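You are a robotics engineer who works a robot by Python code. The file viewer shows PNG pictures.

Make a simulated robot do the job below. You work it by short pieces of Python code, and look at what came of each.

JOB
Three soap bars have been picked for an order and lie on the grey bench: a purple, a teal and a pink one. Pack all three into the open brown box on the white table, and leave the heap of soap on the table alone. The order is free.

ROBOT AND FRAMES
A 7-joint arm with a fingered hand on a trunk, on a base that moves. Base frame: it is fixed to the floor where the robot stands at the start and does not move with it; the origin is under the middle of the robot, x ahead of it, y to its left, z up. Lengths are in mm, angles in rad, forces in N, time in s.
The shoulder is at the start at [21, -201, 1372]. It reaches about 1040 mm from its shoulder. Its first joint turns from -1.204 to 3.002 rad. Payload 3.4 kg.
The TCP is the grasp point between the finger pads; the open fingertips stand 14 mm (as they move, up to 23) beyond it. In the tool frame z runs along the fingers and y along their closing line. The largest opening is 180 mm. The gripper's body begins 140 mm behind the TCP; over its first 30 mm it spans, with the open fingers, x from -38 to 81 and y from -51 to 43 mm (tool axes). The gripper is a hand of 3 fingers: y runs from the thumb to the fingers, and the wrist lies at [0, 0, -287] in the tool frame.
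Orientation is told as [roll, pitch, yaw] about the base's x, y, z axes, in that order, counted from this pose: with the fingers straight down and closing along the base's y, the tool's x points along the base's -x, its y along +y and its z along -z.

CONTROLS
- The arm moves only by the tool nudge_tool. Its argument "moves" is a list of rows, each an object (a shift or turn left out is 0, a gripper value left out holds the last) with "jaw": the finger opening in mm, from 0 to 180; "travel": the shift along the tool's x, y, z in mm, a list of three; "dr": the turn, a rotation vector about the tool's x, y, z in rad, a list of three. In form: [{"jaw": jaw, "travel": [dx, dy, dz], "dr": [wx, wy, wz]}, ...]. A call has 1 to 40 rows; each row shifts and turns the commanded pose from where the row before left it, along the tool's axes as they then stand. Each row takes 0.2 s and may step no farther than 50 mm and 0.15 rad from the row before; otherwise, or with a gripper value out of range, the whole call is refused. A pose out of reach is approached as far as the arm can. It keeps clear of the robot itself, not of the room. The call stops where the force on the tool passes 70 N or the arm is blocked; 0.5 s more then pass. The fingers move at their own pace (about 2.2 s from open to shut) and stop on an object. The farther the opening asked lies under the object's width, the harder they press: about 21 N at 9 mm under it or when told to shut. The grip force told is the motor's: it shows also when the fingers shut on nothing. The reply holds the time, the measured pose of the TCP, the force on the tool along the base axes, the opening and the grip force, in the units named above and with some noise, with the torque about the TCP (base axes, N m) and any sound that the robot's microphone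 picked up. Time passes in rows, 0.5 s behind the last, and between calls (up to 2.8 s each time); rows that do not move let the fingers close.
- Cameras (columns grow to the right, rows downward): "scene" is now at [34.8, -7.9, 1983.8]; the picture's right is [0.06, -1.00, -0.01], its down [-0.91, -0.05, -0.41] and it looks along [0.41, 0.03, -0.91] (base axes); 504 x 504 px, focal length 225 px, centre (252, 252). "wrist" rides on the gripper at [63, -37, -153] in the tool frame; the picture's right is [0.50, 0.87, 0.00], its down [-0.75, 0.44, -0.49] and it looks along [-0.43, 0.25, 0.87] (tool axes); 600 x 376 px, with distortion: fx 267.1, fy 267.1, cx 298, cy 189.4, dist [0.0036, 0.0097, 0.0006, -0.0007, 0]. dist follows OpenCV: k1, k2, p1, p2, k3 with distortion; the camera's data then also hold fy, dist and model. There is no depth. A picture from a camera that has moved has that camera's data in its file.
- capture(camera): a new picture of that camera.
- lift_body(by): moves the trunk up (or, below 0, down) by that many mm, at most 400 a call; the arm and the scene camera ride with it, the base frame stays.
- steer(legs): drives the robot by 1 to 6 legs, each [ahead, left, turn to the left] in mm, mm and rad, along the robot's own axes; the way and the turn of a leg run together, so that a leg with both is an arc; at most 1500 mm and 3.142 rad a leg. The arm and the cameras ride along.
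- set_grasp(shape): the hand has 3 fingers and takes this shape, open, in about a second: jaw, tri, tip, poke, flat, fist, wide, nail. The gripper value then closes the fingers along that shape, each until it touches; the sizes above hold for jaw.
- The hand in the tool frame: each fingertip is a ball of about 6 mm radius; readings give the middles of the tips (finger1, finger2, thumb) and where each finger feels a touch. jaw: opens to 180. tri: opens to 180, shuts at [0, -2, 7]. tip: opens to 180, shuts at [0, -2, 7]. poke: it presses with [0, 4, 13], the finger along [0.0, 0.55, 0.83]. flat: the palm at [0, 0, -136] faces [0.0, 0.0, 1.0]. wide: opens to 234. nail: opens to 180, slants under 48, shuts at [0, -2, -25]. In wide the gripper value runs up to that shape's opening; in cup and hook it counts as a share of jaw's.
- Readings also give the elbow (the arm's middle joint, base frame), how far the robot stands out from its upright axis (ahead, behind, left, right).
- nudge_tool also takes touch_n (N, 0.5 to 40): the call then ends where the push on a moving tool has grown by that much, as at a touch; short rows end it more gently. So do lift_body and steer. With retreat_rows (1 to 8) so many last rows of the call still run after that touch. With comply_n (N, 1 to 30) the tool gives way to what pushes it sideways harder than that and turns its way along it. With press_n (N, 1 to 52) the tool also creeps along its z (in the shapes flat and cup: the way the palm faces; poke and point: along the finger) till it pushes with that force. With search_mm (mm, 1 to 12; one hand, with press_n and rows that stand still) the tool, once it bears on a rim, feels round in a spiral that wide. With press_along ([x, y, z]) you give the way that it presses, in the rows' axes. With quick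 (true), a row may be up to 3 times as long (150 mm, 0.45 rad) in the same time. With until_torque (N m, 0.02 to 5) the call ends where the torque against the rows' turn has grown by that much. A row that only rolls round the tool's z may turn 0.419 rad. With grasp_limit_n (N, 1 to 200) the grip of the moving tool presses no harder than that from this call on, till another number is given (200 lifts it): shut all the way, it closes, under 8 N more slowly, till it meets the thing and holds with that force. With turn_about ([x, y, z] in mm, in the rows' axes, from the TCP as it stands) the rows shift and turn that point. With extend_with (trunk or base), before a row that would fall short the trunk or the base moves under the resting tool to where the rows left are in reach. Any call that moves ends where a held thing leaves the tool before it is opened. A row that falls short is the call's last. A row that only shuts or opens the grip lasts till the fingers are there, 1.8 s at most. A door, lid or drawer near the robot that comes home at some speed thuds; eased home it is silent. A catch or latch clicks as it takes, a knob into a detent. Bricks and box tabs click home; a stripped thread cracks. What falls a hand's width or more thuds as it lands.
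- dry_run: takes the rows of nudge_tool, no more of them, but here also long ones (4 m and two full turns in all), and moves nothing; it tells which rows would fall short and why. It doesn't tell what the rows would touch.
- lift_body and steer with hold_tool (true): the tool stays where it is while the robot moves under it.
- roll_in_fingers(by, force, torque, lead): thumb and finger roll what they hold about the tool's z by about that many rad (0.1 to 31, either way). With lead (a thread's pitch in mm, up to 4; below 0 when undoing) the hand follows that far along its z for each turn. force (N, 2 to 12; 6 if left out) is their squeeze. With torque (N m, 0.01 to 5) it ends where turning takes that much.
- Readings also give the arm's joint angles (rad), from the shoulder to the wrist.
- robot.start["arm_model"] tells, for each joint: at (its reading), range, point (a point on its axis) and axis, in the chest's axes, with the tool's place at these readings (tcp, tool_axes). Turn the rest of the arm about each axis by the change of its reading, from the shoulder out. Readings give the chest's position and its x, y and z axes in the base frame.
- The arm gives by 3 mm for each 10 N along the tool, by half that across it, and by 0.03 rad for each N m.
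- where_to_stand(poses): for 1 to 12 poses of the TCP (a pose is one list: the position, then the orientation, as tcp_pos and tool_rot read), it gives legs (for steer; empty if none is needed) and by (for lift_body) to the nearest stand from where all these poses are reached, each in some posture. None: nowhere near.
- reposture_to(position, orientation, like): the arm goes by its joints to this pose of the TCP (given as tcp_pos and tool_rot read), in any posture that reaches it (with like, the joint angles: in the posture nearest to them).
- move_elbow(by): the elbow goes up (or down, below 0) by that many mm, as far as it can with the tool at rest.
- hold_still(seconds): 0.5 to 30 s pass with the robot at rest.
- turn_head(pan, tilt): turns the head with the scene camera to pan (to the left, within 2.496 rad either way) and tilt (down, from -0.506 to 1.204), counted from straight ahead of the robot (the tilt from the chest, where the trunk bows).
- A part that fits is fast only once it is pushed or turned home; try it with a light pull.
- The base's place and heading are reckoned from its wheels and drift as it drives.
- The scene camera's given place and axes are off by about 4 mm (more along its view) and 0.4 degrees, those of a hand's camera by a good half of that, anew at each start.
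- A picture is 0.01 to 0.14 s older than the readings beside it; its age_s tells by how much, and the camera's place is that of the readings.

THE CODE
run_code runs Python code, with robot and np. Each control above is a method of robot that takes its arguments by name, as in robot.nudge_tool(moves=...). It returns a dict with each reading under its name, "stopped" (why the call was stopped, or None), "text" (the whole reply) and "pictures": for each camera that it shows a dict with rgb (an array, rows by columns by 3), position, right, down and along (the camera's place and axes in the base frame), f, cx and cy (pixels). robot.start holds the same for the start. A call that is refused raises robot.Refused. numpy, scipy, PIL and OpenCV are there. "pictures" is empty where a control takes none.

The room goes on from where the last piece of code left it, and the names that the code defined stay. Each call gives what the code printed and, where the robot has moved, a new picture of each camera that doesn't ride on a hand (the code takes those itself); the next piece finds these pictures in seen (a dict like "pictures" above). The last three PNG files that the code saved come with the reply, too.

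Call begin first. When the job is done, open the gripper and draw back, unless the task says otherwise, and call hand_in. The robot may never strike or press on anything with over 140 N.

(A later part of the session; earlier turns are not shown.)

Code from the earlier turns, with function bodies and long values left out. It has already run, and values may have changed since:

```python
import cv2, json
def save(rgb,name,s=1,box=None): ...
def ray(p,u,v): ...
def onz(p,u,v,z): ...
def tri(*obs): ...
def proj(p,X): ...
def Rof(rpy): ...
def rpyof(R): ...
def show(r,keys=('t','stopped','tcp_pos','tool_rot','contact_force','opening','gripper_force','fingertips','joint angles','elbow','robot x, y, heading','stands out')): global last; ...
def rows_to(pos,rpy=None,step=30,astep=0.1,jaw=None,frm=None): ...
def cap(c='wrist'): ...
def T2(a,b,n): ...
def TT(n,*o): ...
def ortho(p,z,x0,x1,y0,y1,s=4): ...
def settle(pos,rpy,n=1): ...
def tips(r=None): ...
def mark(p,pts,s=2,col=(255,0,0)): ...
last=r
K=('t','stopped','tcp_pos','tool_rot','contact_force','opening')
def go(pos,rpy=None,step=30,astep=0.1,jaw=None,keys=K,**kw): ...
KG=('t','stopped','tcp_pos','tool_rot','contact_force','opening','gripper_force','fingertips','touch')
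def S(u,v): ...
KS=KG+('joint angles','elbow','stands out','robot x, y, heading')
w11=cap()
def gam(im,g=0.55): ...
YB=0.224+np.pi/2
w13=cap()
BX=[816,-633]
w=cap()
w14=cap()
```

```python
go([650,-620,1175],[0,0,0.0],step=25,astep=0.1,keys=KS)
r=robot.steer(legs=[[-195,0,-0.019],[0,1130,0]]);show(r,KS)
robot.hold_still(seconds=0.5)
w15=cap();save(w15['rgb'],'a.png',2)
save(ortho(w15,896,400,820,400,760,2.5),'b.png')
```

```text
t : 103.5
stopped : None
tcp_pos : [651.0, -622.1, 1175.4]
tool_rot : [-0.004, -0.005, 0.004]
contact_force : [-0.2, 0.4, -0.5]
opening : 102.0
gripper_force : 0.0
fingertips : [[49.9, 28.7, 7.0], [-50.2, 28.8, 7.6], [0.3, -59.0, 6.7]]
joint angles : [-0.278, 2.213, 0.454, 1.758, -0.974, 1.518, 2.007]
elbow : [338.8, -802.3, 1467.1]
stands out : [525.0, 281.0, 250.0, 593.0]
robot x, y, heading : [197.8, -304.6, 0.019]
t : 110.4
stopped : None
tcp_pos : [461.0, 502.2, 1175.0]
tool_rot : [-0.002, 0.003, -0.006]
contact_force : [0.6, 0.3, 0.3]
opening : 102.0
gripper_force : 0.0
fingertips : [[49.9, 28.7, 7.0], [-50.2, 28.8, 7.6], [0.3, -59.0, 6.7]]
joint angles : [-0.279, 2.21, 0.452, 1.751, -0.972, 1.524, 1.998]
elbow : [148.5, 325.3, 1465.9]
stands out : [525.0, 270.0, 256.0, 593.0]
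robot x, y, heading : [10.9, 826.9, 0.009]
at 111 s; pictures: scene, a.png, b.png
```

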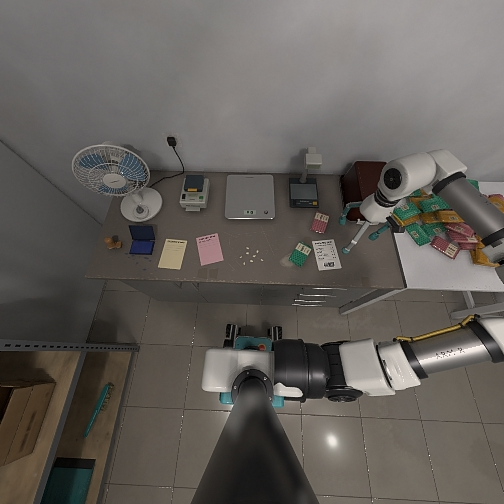

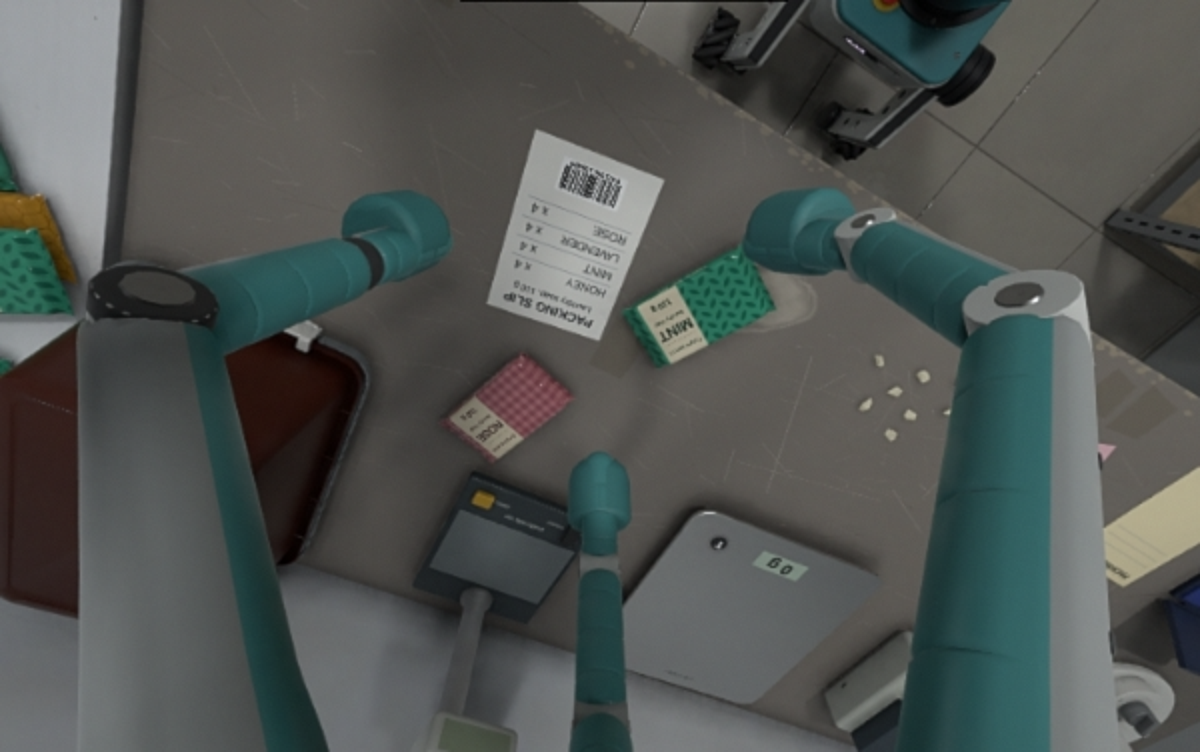

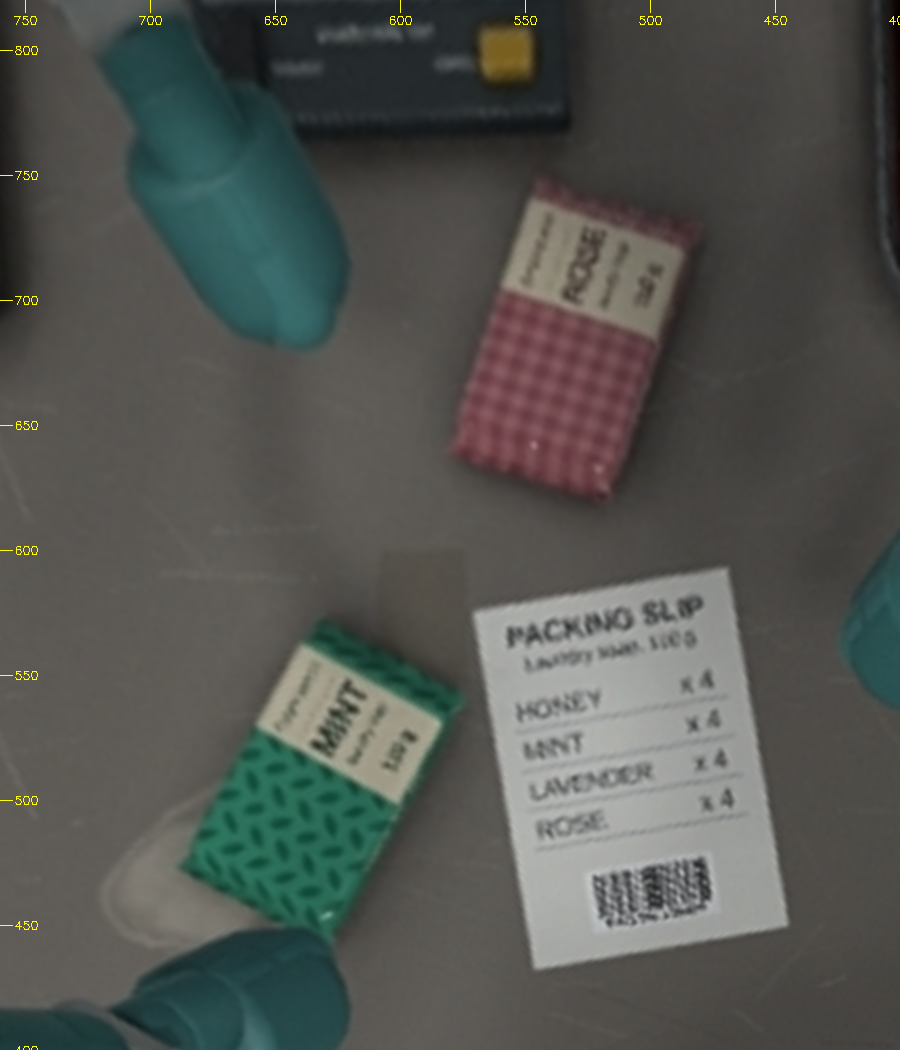

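```python
def grasp_pose(c,yaw,off=15): return [c[0]-off*np.sin(yaw),c[1]+off*np.cos(yaw)]
yt=-0.515;G=grasp_pose((507,629.3),yt)
go(G+[1000],[0,0,yt],step=25,jaw=114,keys=KS)
go(G+[935],[0,0,yt],step=15)
show(robot.hold_still(seconds=2.5),K)
def orth_tips(w,z,c,h=100,s=4):
    im=ortho(w,z,c[0]-h,c[0]+h,c[1]-h,c[1]+h,s)
    for T in tips(): cv2.circle(im,(int((c[1]+h-T[1])*s),int((c[0]+h-T[0])*s)),int(6*s),(255,0,0),1)
    return im
w=cap();save(w['rgb'],'a.png',2);save(orth_tips(w,897,(510,630)),'b.png')
```

```text
t : 113.7
stopped : None
tcp_pos : [514.6, 643.9, 1001.4]
tool_rot : [0.004, 0.001, -0.509]
contact_force : [1.1, 0.5, -0.6]
opening : 111.4
gripper_force : 0.1
fingertips : [[53.4, 31.0, 7.5], [-55.6, 32.5, 7.0], [-0.2, -63.1, 6.8]]
joint angles : [-0.752, 2.501, 0.567, 1.798, -1.011, 1.056, 2.782]
elbow : [293.0, 414.8, 1448.3]
stands out : [601.0, 269.0, 256.0, 509.0]
robot x, y, heading : [10.9, 827.0, 0.011]
t : 115.9
stopped : None
tcp_pos : [515.2, 641.2, 933.6]
tool_rot : [-0.004, -0.004, -0.516]
contact_force : [0.4, -1.0, -0.5]
opening : 111.4
t : 118.4
stopped : None
tcp_pos : [515.2, 641.2, 933.6]
tool_rot : [-0.004, -0.004, -0.516]
contact_force : [-0.2, -0.9, 0.0]
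opening : 111.4
at 118 s; pictures: scene, a.png, b.png
```

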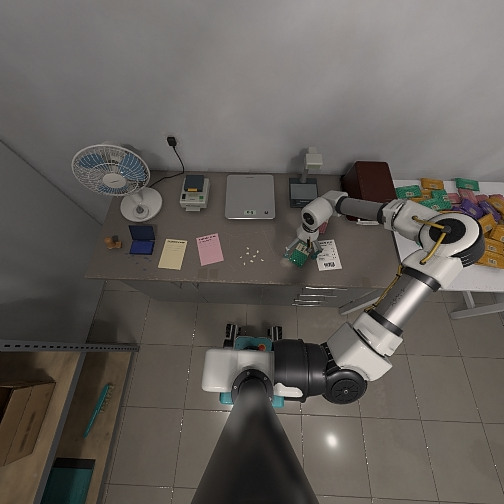

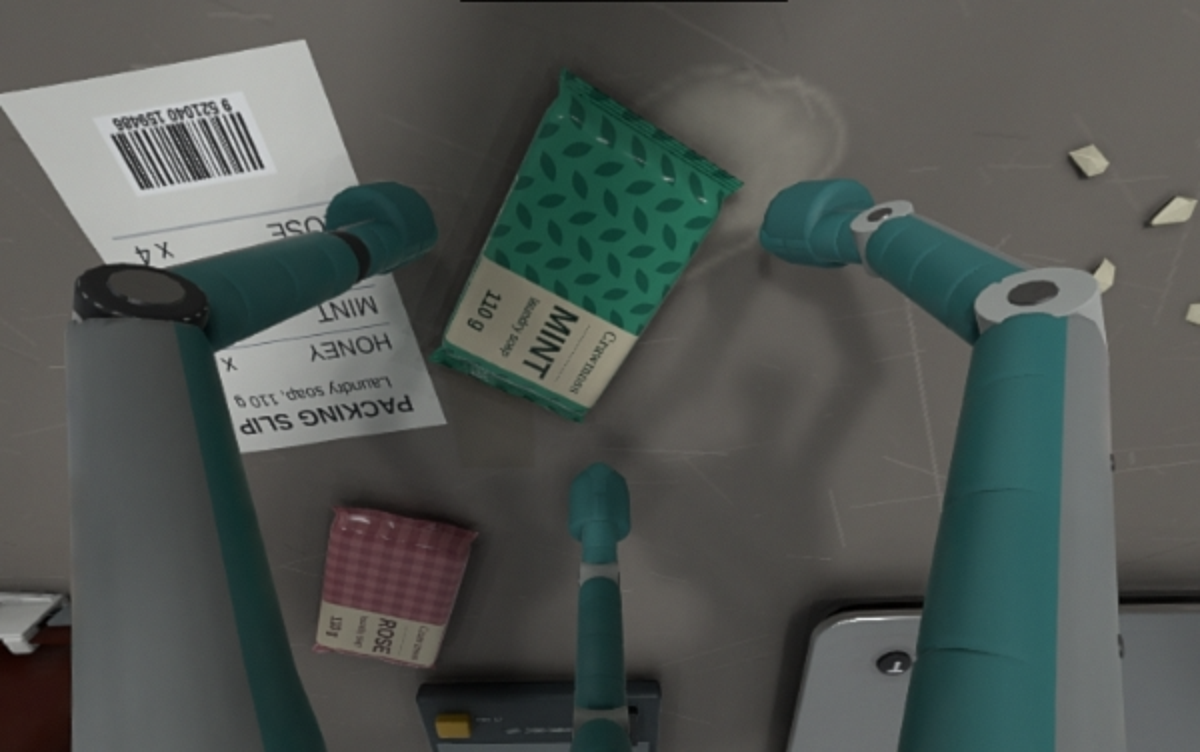

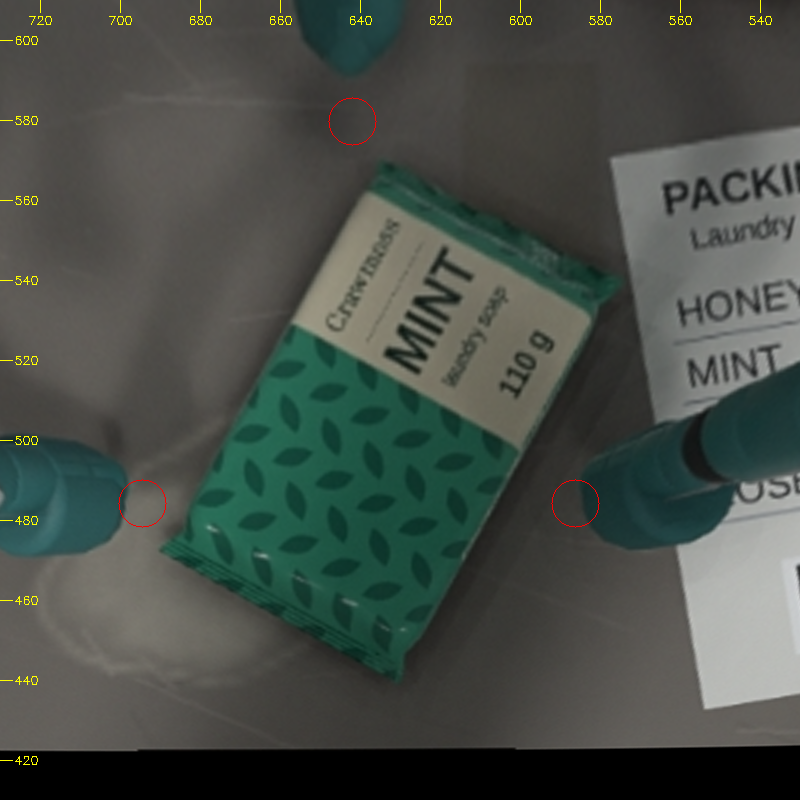

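```python
G=grasp_pose((505.5,632),yt)
go(G+[920],[0,0,yt],step=8)
go(G+[897],[0,0,yt],step=2,touch_n=3,keys=KG)
w=cap();save(w['rgb'],'a.png',2);save(orth_tips(w,897,(510,630)),'b.png')
```

```text
t : 119.3
stopped : None
tcp_pos : [512.0, 645.3, 919.2]
tool_rot : [0.003, 0.001, -0.517]
contact_force : [0.3, -0.9, -0.4]
opening : 111.4
t : 122.4
stopped : stopped in row 12: the force on the tool changed by as much as was asked; the commanded pose now lies on the row's line, as far along as the tool got
tcp_pos : [513.5, 644.4, 902.5]
tool_rot : [0.002, -0.001, -0.518]
contact_force : [0.1, -0.3, 1.7]
opening : 113.4
gripper_force : 0.0
fingertips : [[54.3, 30.8, 8.1], [-54.8, 30.9, 7.6], [-0.2, -63.1, 6.8]]
touch : [[57.3, 32.3, 13.9], [-57.3, 33.0, 14.6], None]
at 122 s; pictures: scene, a.png, b.png
```

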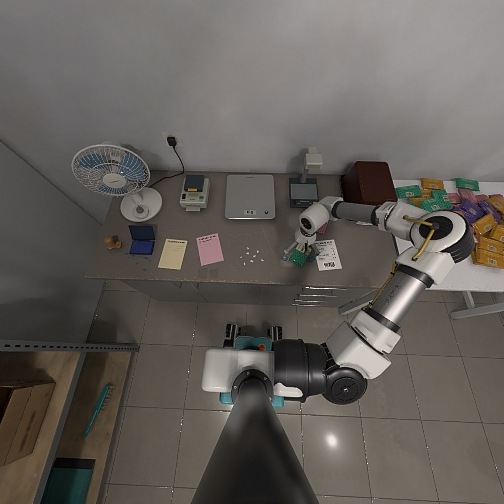

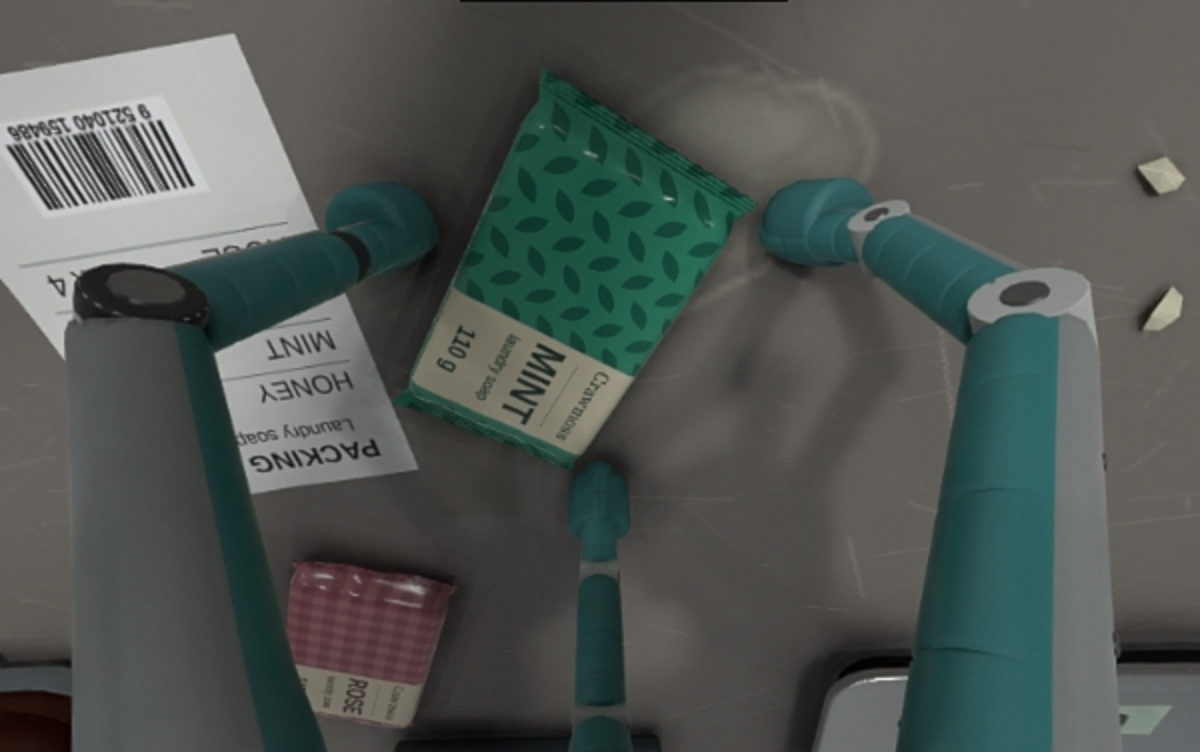

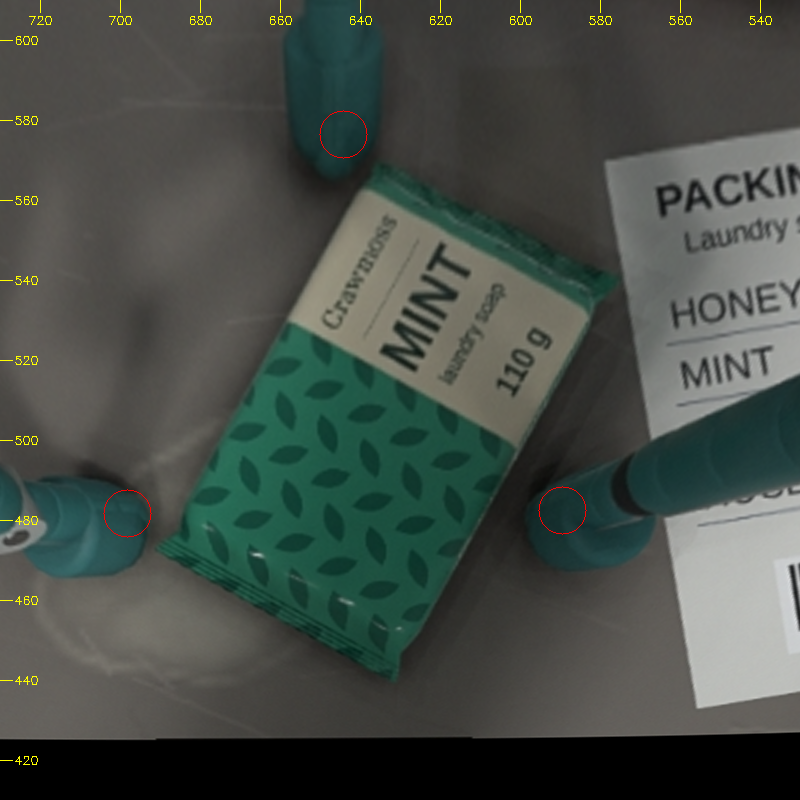

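```python
def close_and_test():
    r=robot.nudge_tool(moves=[dict(travel=[0,0,-1.2],jaw=105),dict(jaw=100),dict(jaw=95),dict(jaw=90),{},dict(jaw=85),dict(jaw=80),dict(jaw=72),{},{},{}],grasp_limit_n=12);show(r,KG)
    if r['opening']<78 or any(t is None for t in r.get('touch',[None])): print('doubtful grasp');return
    P=np.array(last['tcp_pos'])
    go(P+[0,0,30],None,step=6)
    show(robot.hold_still(seconds=1.0),KG+('mean force',))
close_and_test()
w=cap();save(w['rgb'],'a.png',2)
```

```text
t : 126.1
stopped : None
tcp_pos : [512.9, 644.8, 902.2]
tool_rot : [-0.004, -0.001, -0.52]
contact_force : [0.4, -0.5, 0.3]
opening : 79.4
gripper_force : 11.8
fingertips : [[30.7, 23.9, 6.4], [-30.9, 24.0, 5.7], [0.2, -52.4, 7.4]]
touch : [[31.1, 19.5, 5.9], [-30.8, 19.8, 6.3], [0.3, -48.9, 6.7]]
t : 127.8
stopped : None
tcp_pos : [513.7, 644.9, 933.3]
tool_rot : [-0.002, -0.001, -0.52]
contact_force : [0.6, -0.1, -1.9]
opening : 80.5
t : 128.8
stopped : None
tcp_pos : [513.5, 644.8, 933.4]
tool_rot : [-0.002, -0.001, -0.52]
contact_force : [-0.2, 0.6, -1.0]
opening : 81.0
gripper_force : 12.3
fingertips : [[32.4, 21.1, 7.0], [-31.9, 22.0, 6.1], [0.4, -54.2, 7.3]]
touch : [[31.9, 18.1, 7.1], [-32.4, 18.2, 6.1], [0.0, -51.0, 7.3]]
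mean force : [-0.03, 0.1, -1.0]
at 129 s; pictures: scene, a.png
```

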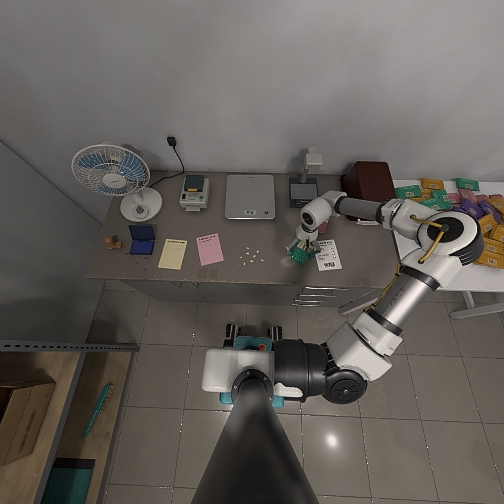

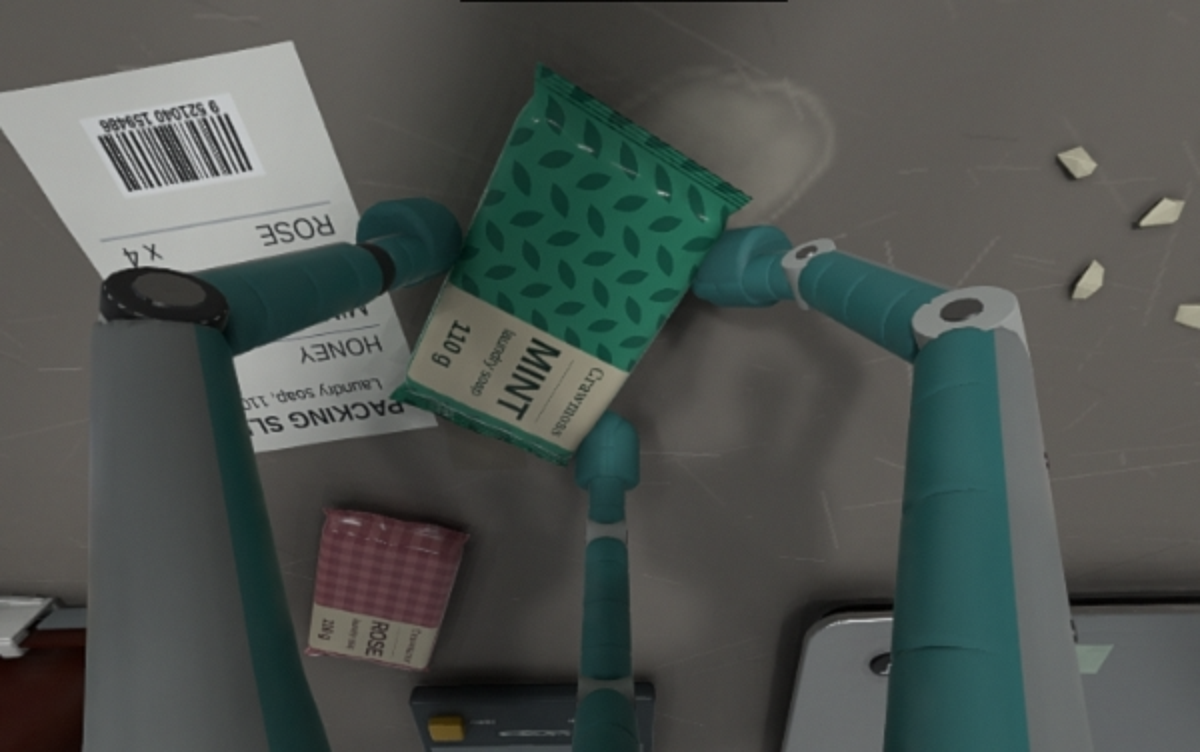

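```python
go([490,600,1060],[0,0,-0.3],step=20)
go([460,490,1175],[0,0,0],step=25,keys=KG)
def drive_to(x,y,first='y'):
    X,Y,H=last['robot x, y, heading']
    c,s=np.cos(H),np.sin(H)
    def leg(dx,dy): return [c*dx+s*dy,-s*dx+c*dy,0]
    legs=[leg(0,y-Y),leg(x-X,0)] if first=='y' else [leg(x-X,0),leg(0,y-Y)]
    legs=[l for l in legs if np.hypot(l[0],l[1])>3]
    return show(robot.steer(legs=legs),KS)
drive_to(last['robot x, y, heading'][0],-305)
drive_to(197,last['robot x, y, heading'][1])
w=cap();save(w['rgb'],'a.png',2)
```

```text
t : 130.7
stopped : None
tcp_pos : [489.9, 600.1, 1058.8]
tool_rot : [0.003, 0.002, -0.298]
contact_force : [0.5, 0.1, -1.3]
opening : 80.9
t : 132.7
stopped : None
tcp_pos : [459.5, 489.7, 1176.4]
tool_rot : [-0.001, 0.004, 0.0]
contact_force : [0.2, 0.0, -1.5]
opening : 80.9
gripper_force : 12.0
fingertips : [[32.4, 21.1, 7.0], [-31.9, 22.0, 6.1], [0.4, -54.2, 7.3]]
touch : [[32.3, 18.3, 6.9], [-32.1, 18.8, 6.7], [0.4, -50.5, 7.7]]
t : 139.9
stopped : None
tcp_pos : [471.8, -638.8, 1176.8]
tool_rot : [-0.003, 0.001, 0.025]
contact_force : [0.3, 0.9, -0.6]
opening : 80.9
gripper_force : 12.2
fingertips : [[32.4, 21.1, 7.0], [-31.9, 22.0, 6.1], [0.4, -54.2, 7.3]]
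touch : [[32.8, 18.2, 6.6], [-32.5, 18.7, 6.7], [-0.6, -50.9, 6.6]]
joint angles : [-0.335, 2.142, 0.562, 1.735, -1.038, 1.604, 2.014]
elbow : [169.6, -821.5, 1442.9]
stands out : [518.0, 269.0, 254.0, 608.0]
robot x, y, heading : [15.8, -310.9, 0.033]
t : 142.3
stopped : None
tcp_pos : [652.5, -639.6, 1176.2]
tool_rot : [-0.001, 0.004, 0.026]
contact_force : [-0.6, -0.6, -1.6]
opening : 80.9
gripper_force : 11.9
fingertips : [[32.4, 21.1, 7.0], [-31.9, 22.0, 6.1], [0.4, -54.2, 7.3]]
touch : [[32.2, 17.7, 7.3], [-31.7, 18.2, 6.9], [-0.3, -50.5, 6.8]]
joint angles : [-0.333, 2.136, 0.56, 1.731, -1.042, 1.604, 2.009]
elbow : [349.1, -823.2, 1440.6]
stands out : [518.0, 281.0, 255.0, 608.0]
robot x, y, heading : [199.2, -311.7, 0.038]
at 142 s; pictures: scene, a.png
```

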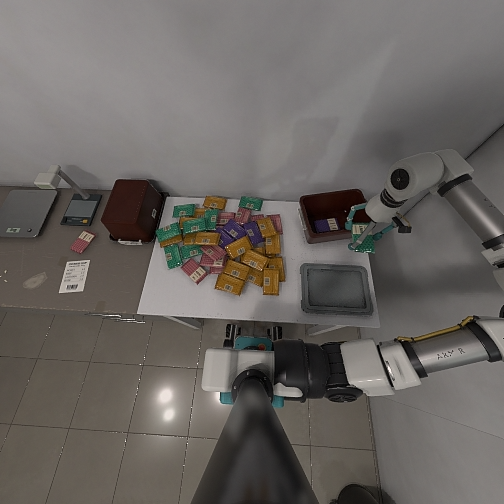

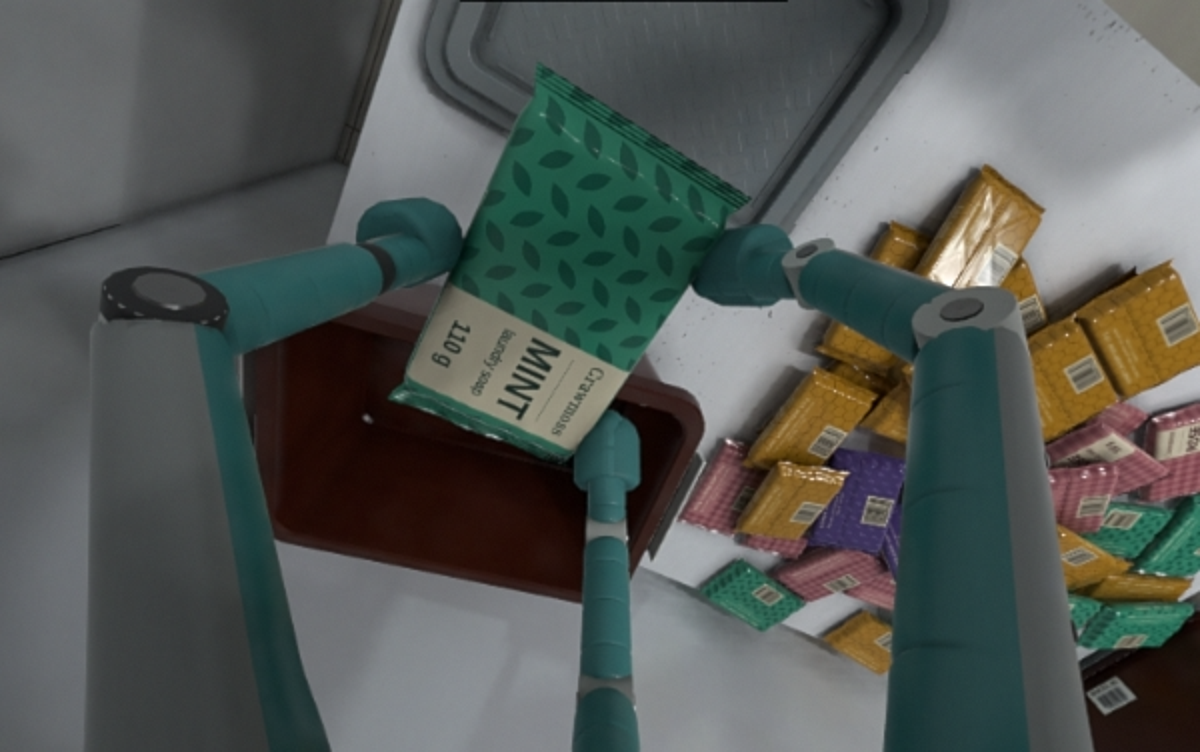

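```python
wa=w
go([850,-720,1150],[0,0,YB],step=20,astep=0.08,keys=KS)
robot.hold_still(seconds=0.6)
wb=cap();save(gam(wb['rgb'],0.7),'a.png',2)
save(np.hstack([gam(ortho(q,z,670,1010,-830,-440,1.5)) for q,z in ((wa,1032),(wb,1032),(wb,910))]),'b.png')
```

```text
t : 147.5
stopped : None
tcp_pos : [848.5, -718.6, 1152.3]
tool_rot : [-0.007, 0.001, 1.8]
contact_force : [1.0, -0.6, -0.3]
opening : 81.0
gripper_force : 11.9
fingertips : [[32.4, 21.1, 7.0], [-31.9, 22.0, 6.1], [0.4, -54.2, 7.3]]
touch : [[32.3, 17.2, 6.5], [-32.3, 17.9, 6.9], [0.3, -51.6, 6.4]]
joint angles : [-0.867, 2.384, 0.759, 0.901, -1.023, 1.621, -0.227]
elbow : [490.5, -752.8, 1402.6]
stands out : [726.0, 281.0, 255.0, 556.0]
robot x, y, heading : [199.4, -311.6, 0.038]
at 148 s; pictures: scene, a.png, b.png
```

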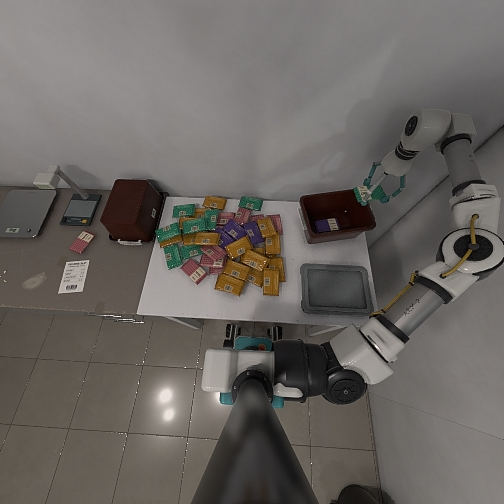

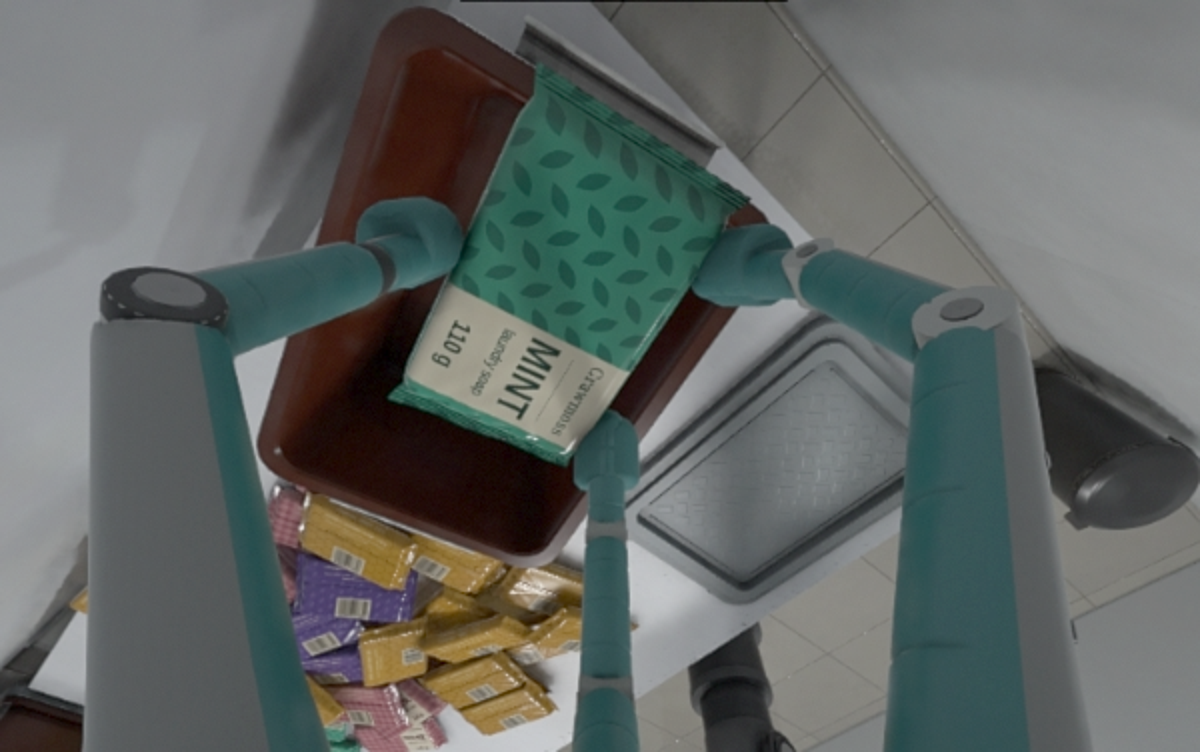

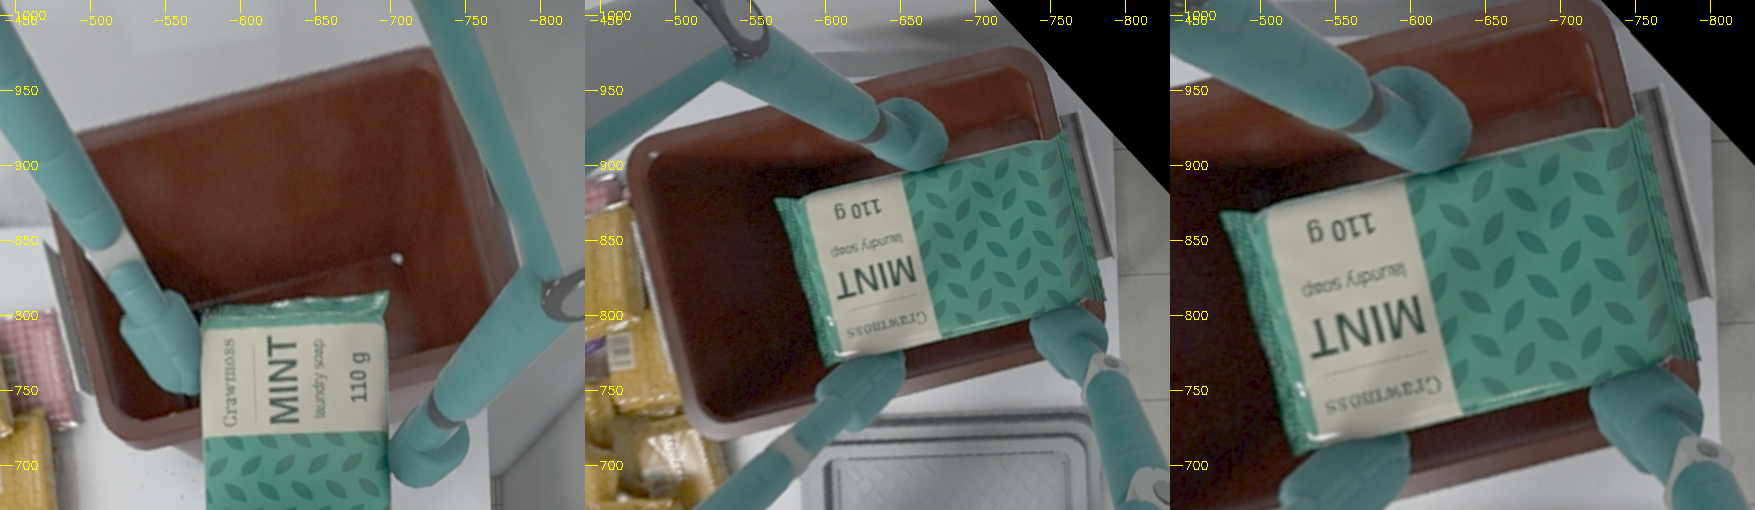

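```python
go([800,-560,1130],[0,0,YB],step=20,keys=K)
robot.hold_still(seconds=0.6)
wb=cap();save(gam(wb['rgb'],0.7),'a.png',2);sb=cap('scene')
save(np.hstack([gam(ortho(q,z,740,940,-740,-520,3)) for q,z in ((w14,912),(wb,912),(sb,912))]),'b.png')
```

```text
t : 150.5
stopped : None
tcp_pos : [802.2, -559.8, 1128.4]
tool_rot : [0.003, -0.005, 1.791]
contact_force : [-0.2, -0.4, -0.2]
opening : 81.0
at 151 s; pictures: scene, a.png, b.png
```

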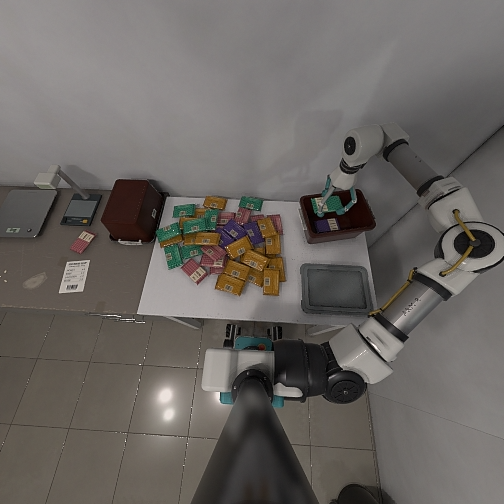

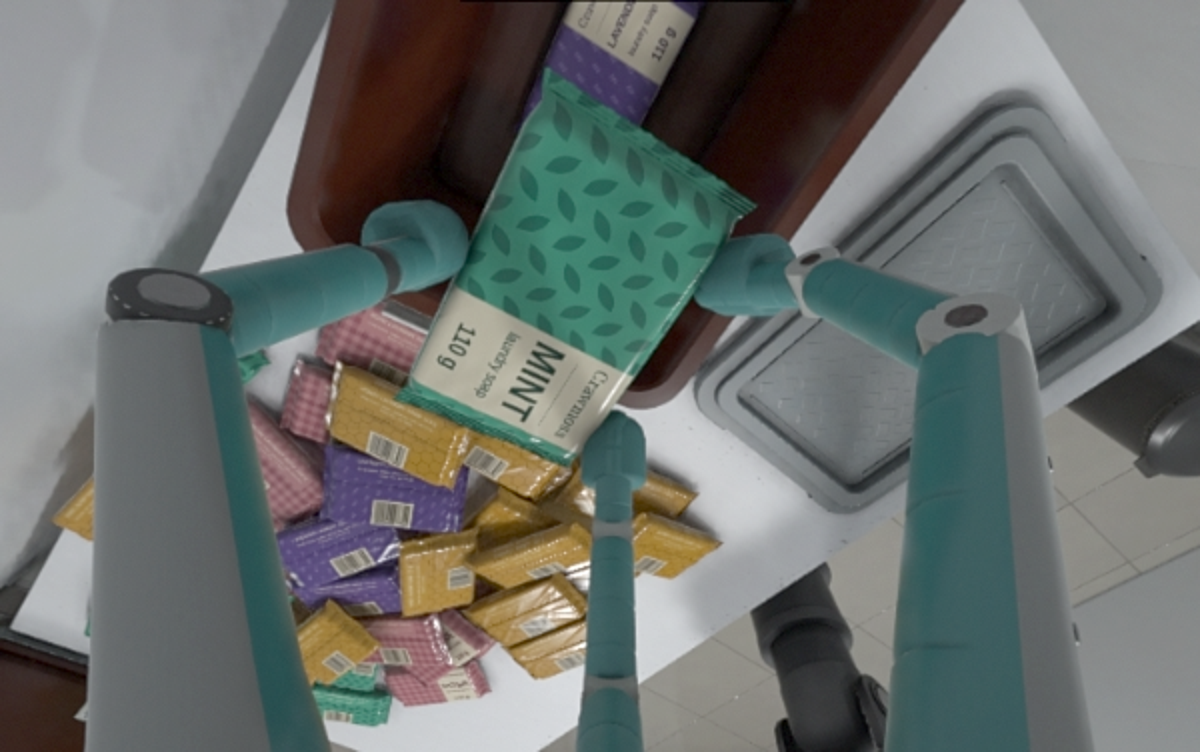

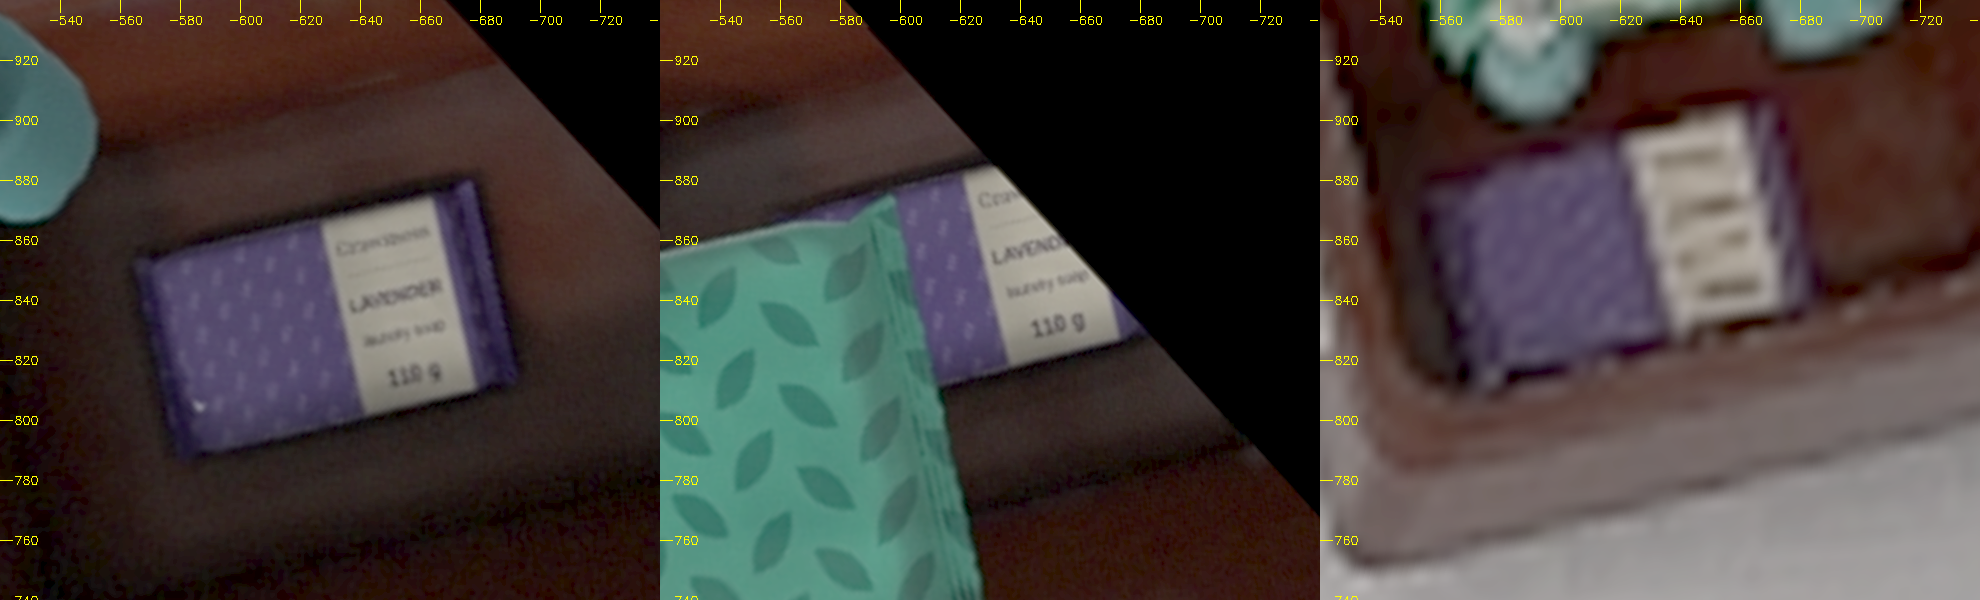

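```python
BX=[832.5,-627]
go(BX+[1090],[0,0,YB],step=20,keys=KG)
go(BX+[1030],[0,0,YB],step=15)
go(BX+[955],[0,0,YB],step=5,touch_n=4,keys=KG)
if not last['stopped']:
    go(BX+[922],[0,0,YB],step=2,touch_n=3,keys=KG)
show(robot.hold_still(seconds=0.6),('tcp_pos','mean force','moment','touch'))
w=cap();save(gam(w['rgb'],0.7),'b.png',2)
```

```text
t : 152.7
stopped : None
tcp_pos : [831.7, -627.1, 1090.7]
tool_rot : [0.0, 0.005, 1.791]
contact_force : [-0.8, 0.2, -0.8]
opening : 79.0
gripper_force : 11.5
fingertips : [[30.1, 24.5, 5.7], [-29.9, 24.1, 5.8], [0.2, -52.8, 7.4]]
touch : [[30.3, 20.3, 6.2], [-29.7, 20.4, 6.5], [0.5, -49.0, 6.7]]
t : 154.2
stopped : None
tcp_pos : [835.6, -627.9, 1029.2]
tool_rot : [0.004, 0.005, 1.802]
contact_force : [0.9, 1.1, -1.1]
opening : 79.0
t : 157.8
stopped : None
tcp_pos : [831.6, -627.8, 957.3]
tool_rot : [-0.005, -0.004, 1.792]
contact_force : [-0.3, 0.2, -1.6]
opening : 78.5
gripper_force : 12.2
fingertips : [[30.1, 24.5, 5.7], [-29.9, 24.1, 5.8], [0.1, -52.0, 7.2]]
touch : [[29.7, 19.3, 5.7], [-30.4, 21.1, 6.5], [0.1, -48.8, 6.6]]
t : 161.1
stopped : stopped in row 14: the force on the tool changed by as much as was asked; the commanded pose now lies on the row's line, as far along as the tool got
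tcp_pos : [832.0, -625.7, 935.3]
tool_rot : [-0.005, -0.003, 1.792]
contact_force : [0.0, 0.4, -0.9]
opening : 78.4
gripper_force : 12.1
fingertips : [[30.1, 24.5, 5.7], [-29.9, 24.1, 5.8], [0.1, -52.0, 7.2]]
touch : [[30.1, 20.1, 5.6], [-29.5, 19.4, 6.5], [0.5, -49.2, 6.9]]
tcp_pos : [832.1, -625.7, 935.4]
mean force : [0.0, 0.32, -0.4]
moment : [-0.02, -0.02, -0.04]
touch : [[29.7, 19.6, 5.6], [-29.9, 20.3, 5.7], [0.2, -49.7, 7.0]]
at 162 s; pictures: scene, b.png
```

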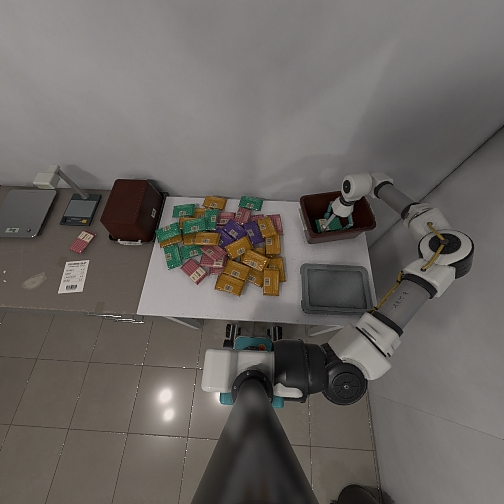

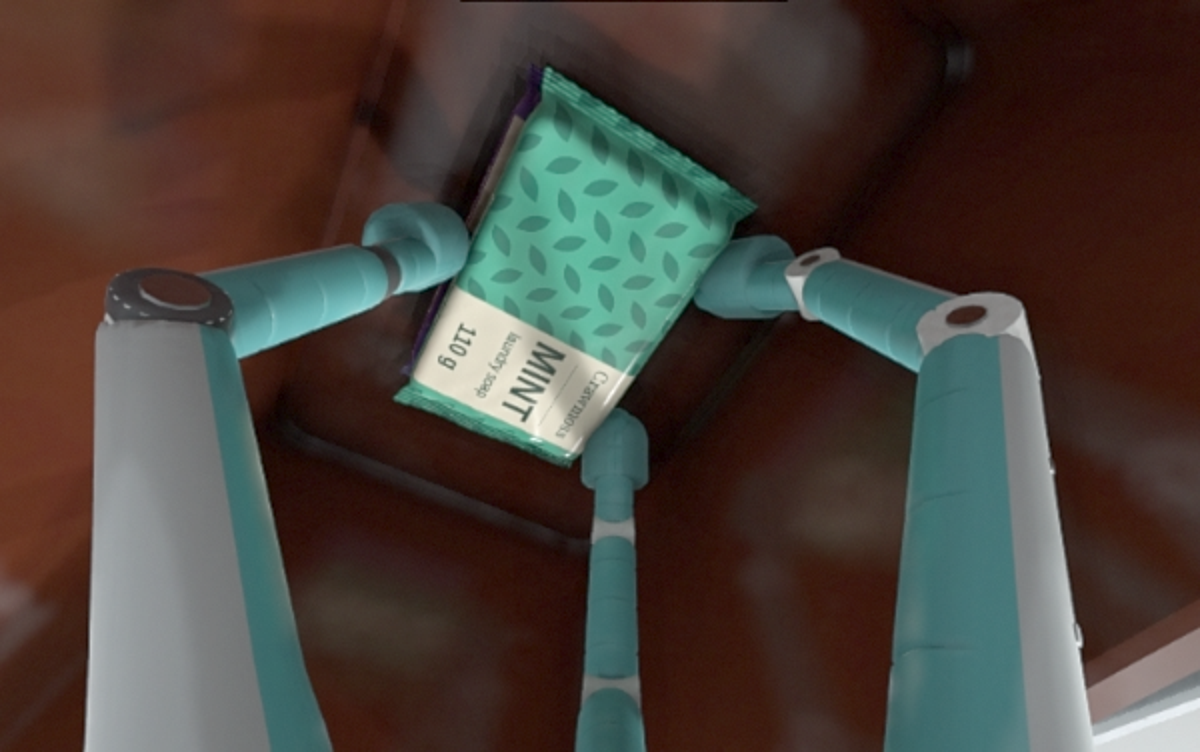

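```python
def release_up():
    show(robot.nudge_tool(moves=[dict(jaw=84),dict(jaw=90),dict(jaw=96),dict(jaw=103),{},{}]),KG)
    z=last['tcp_pos'][2]
    go(BX+[z+35],[0,0,YB],step=5,touch_n=4,keys=KG)
    if not last['stopped']:
        go(BX+[1150],[0,0,YB],step=20)
    robot.hold_still(seconds=0.5)
release_up()
w16=cap();save(gam(w16['rgb'],0.7),'a.png',2)
```

```text
t : 163.5
stopped : None
tcp_pos : [832.3, -625.9, 934.8]
tool_rot : [-0.006, -0.004, 1.792]
contact_force : [0.1, -0.1, -0.8]
opening : 103.7
gripper_force : 0.1
fingertips : [[50.9, 29.5, 8.0], [-51.3, 28.9, 7.4], [-0.1, -58.5, 7.1]]
t : 165.7
stopped : None
tcp_pos : [832.3, -626.5, 968.1]
tool_rot : [0.007, 0.002, 1.79]
contact_force : [-0.3, 0.0, -0.6]
opening : 103.8
gripper_force : 0.0
fingertips : [[50.9, 29.5, 8.0], [-51.3, 28.9, 7.4], [-0.1, -58.5, 7.1]]
t : 168.4
stopped : None
tcp_pos : [831.5, -626.6, 1152.1]
tool_rot : [-0.005, -0.002, 1.801]
contact_force : [0.3, -0.1, 0.4]
opening : 103.8
at 169 s; pictures: scene, a.png
```

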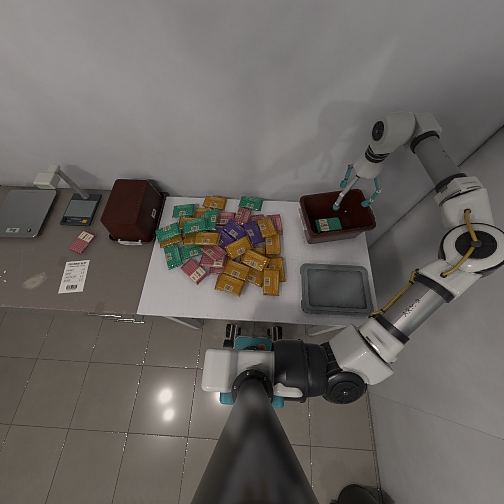

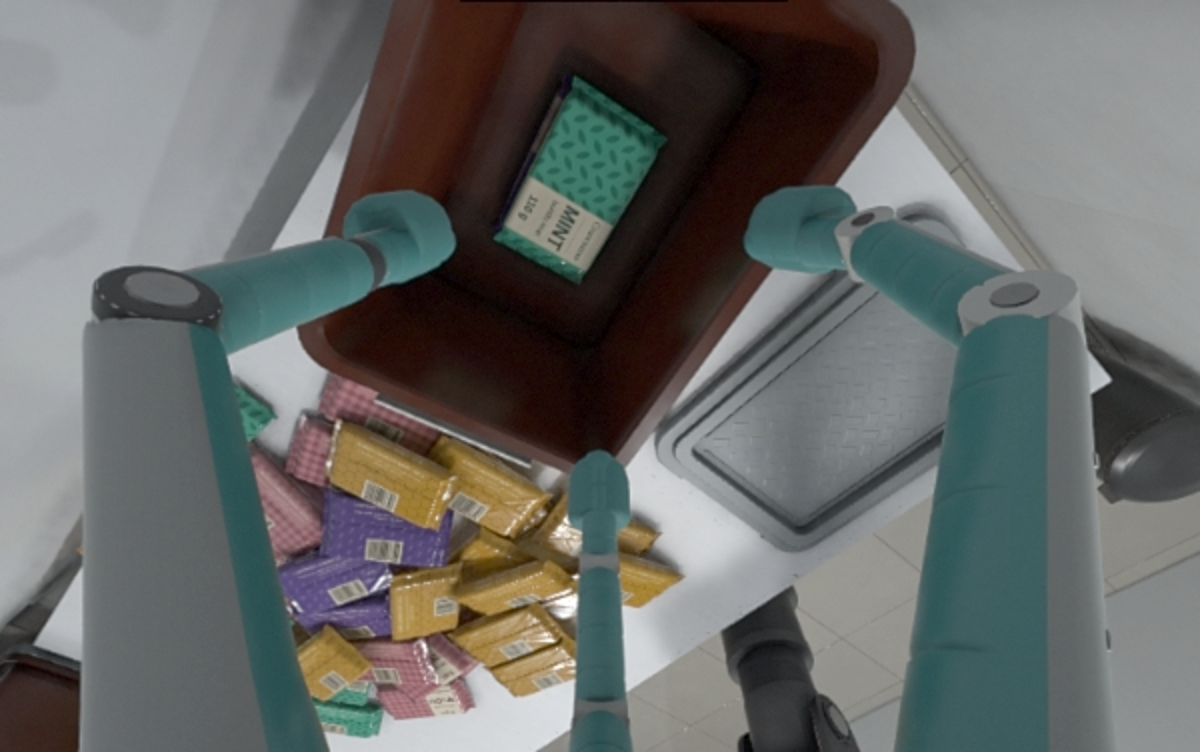

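```python
go([650,-630,1175],[0,0,0.0],step=25,astep=0.1)
drive_to(15,last['robot x, y, heading'][1],first='x')
r=robot.steer(legs=[[0,0,-(last['robot x, y, heading'][2]-0.005)]]);show(r,('robot x, y, heading',))
drive_to(15,830)
robot.hold_still(seconds=0.5)
w17=cap();save(w17['rgb'],'a.png',2)
save(ortho(w17,896,560,860,380,700,3),'b.png');s5=cap('scene');save(s5['rgb'],'c.png',6,(270,130,420,280))
```

```text
t : 173.5
stopped : None
tcp_pos : [649.1, -630.6, 1173.3]
tool_rot : [0.001, 0.007, 0.002]
contact_force : [0.6, -0.4, -0.4]
opening : 103.8
t : 175.8
stopped : None
tcp_pos : [465.9, -628.5, 1173.9]
tool_rot : [-0.001, 0.006, 0.005]
contact_force : [0.2, 0.1, 0.0]
opening : 103.8
gripper_force : 0.1
fingertips : [[50.9, 29.5, 8.0], [-50.0, 29.2, 8.2], [-0.1, -58.5, 7.1]]
joint angles : [-0.225, 2.244, 0.372, 1.758, -0.932, 1.496, 1.981]
elbow : [156.8, -801.9, 1474.3]
stands out : [521.0, 271.0, 256.0, 586.0]
robot x, y, heading : [15.4, -313.6, 0.036]
robot x, y, heading : [13.3, -308.8, 0.009]
t : 183.3
stopped : None
tcp_pos : [461.5, 469.4, 1175.2]
tool_rot : [-0.001, 0.007, -0.024]
contact_force : [-0.7, -0.1, 0.2]
opening : 103.8
gripper_force : 0.0
fingertips : [[50.9, 29.5, 8.0], [-50.0, 29.2, 8.2], [-0.1, -58.5, 7.1]]
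joint angles : [-0.227, 2.246, 0.372, 1.758, -0.93, 1.496, 1.983]
elbow : [147.4, 303.4, 1475.1]
stands out : [522.0, 276.0, 263.0, 584.0]
robot x, y, heading : [16.6, 796.0, 0.006]
at 184 s; pictures: scene, a.png, b.png, c.png
```

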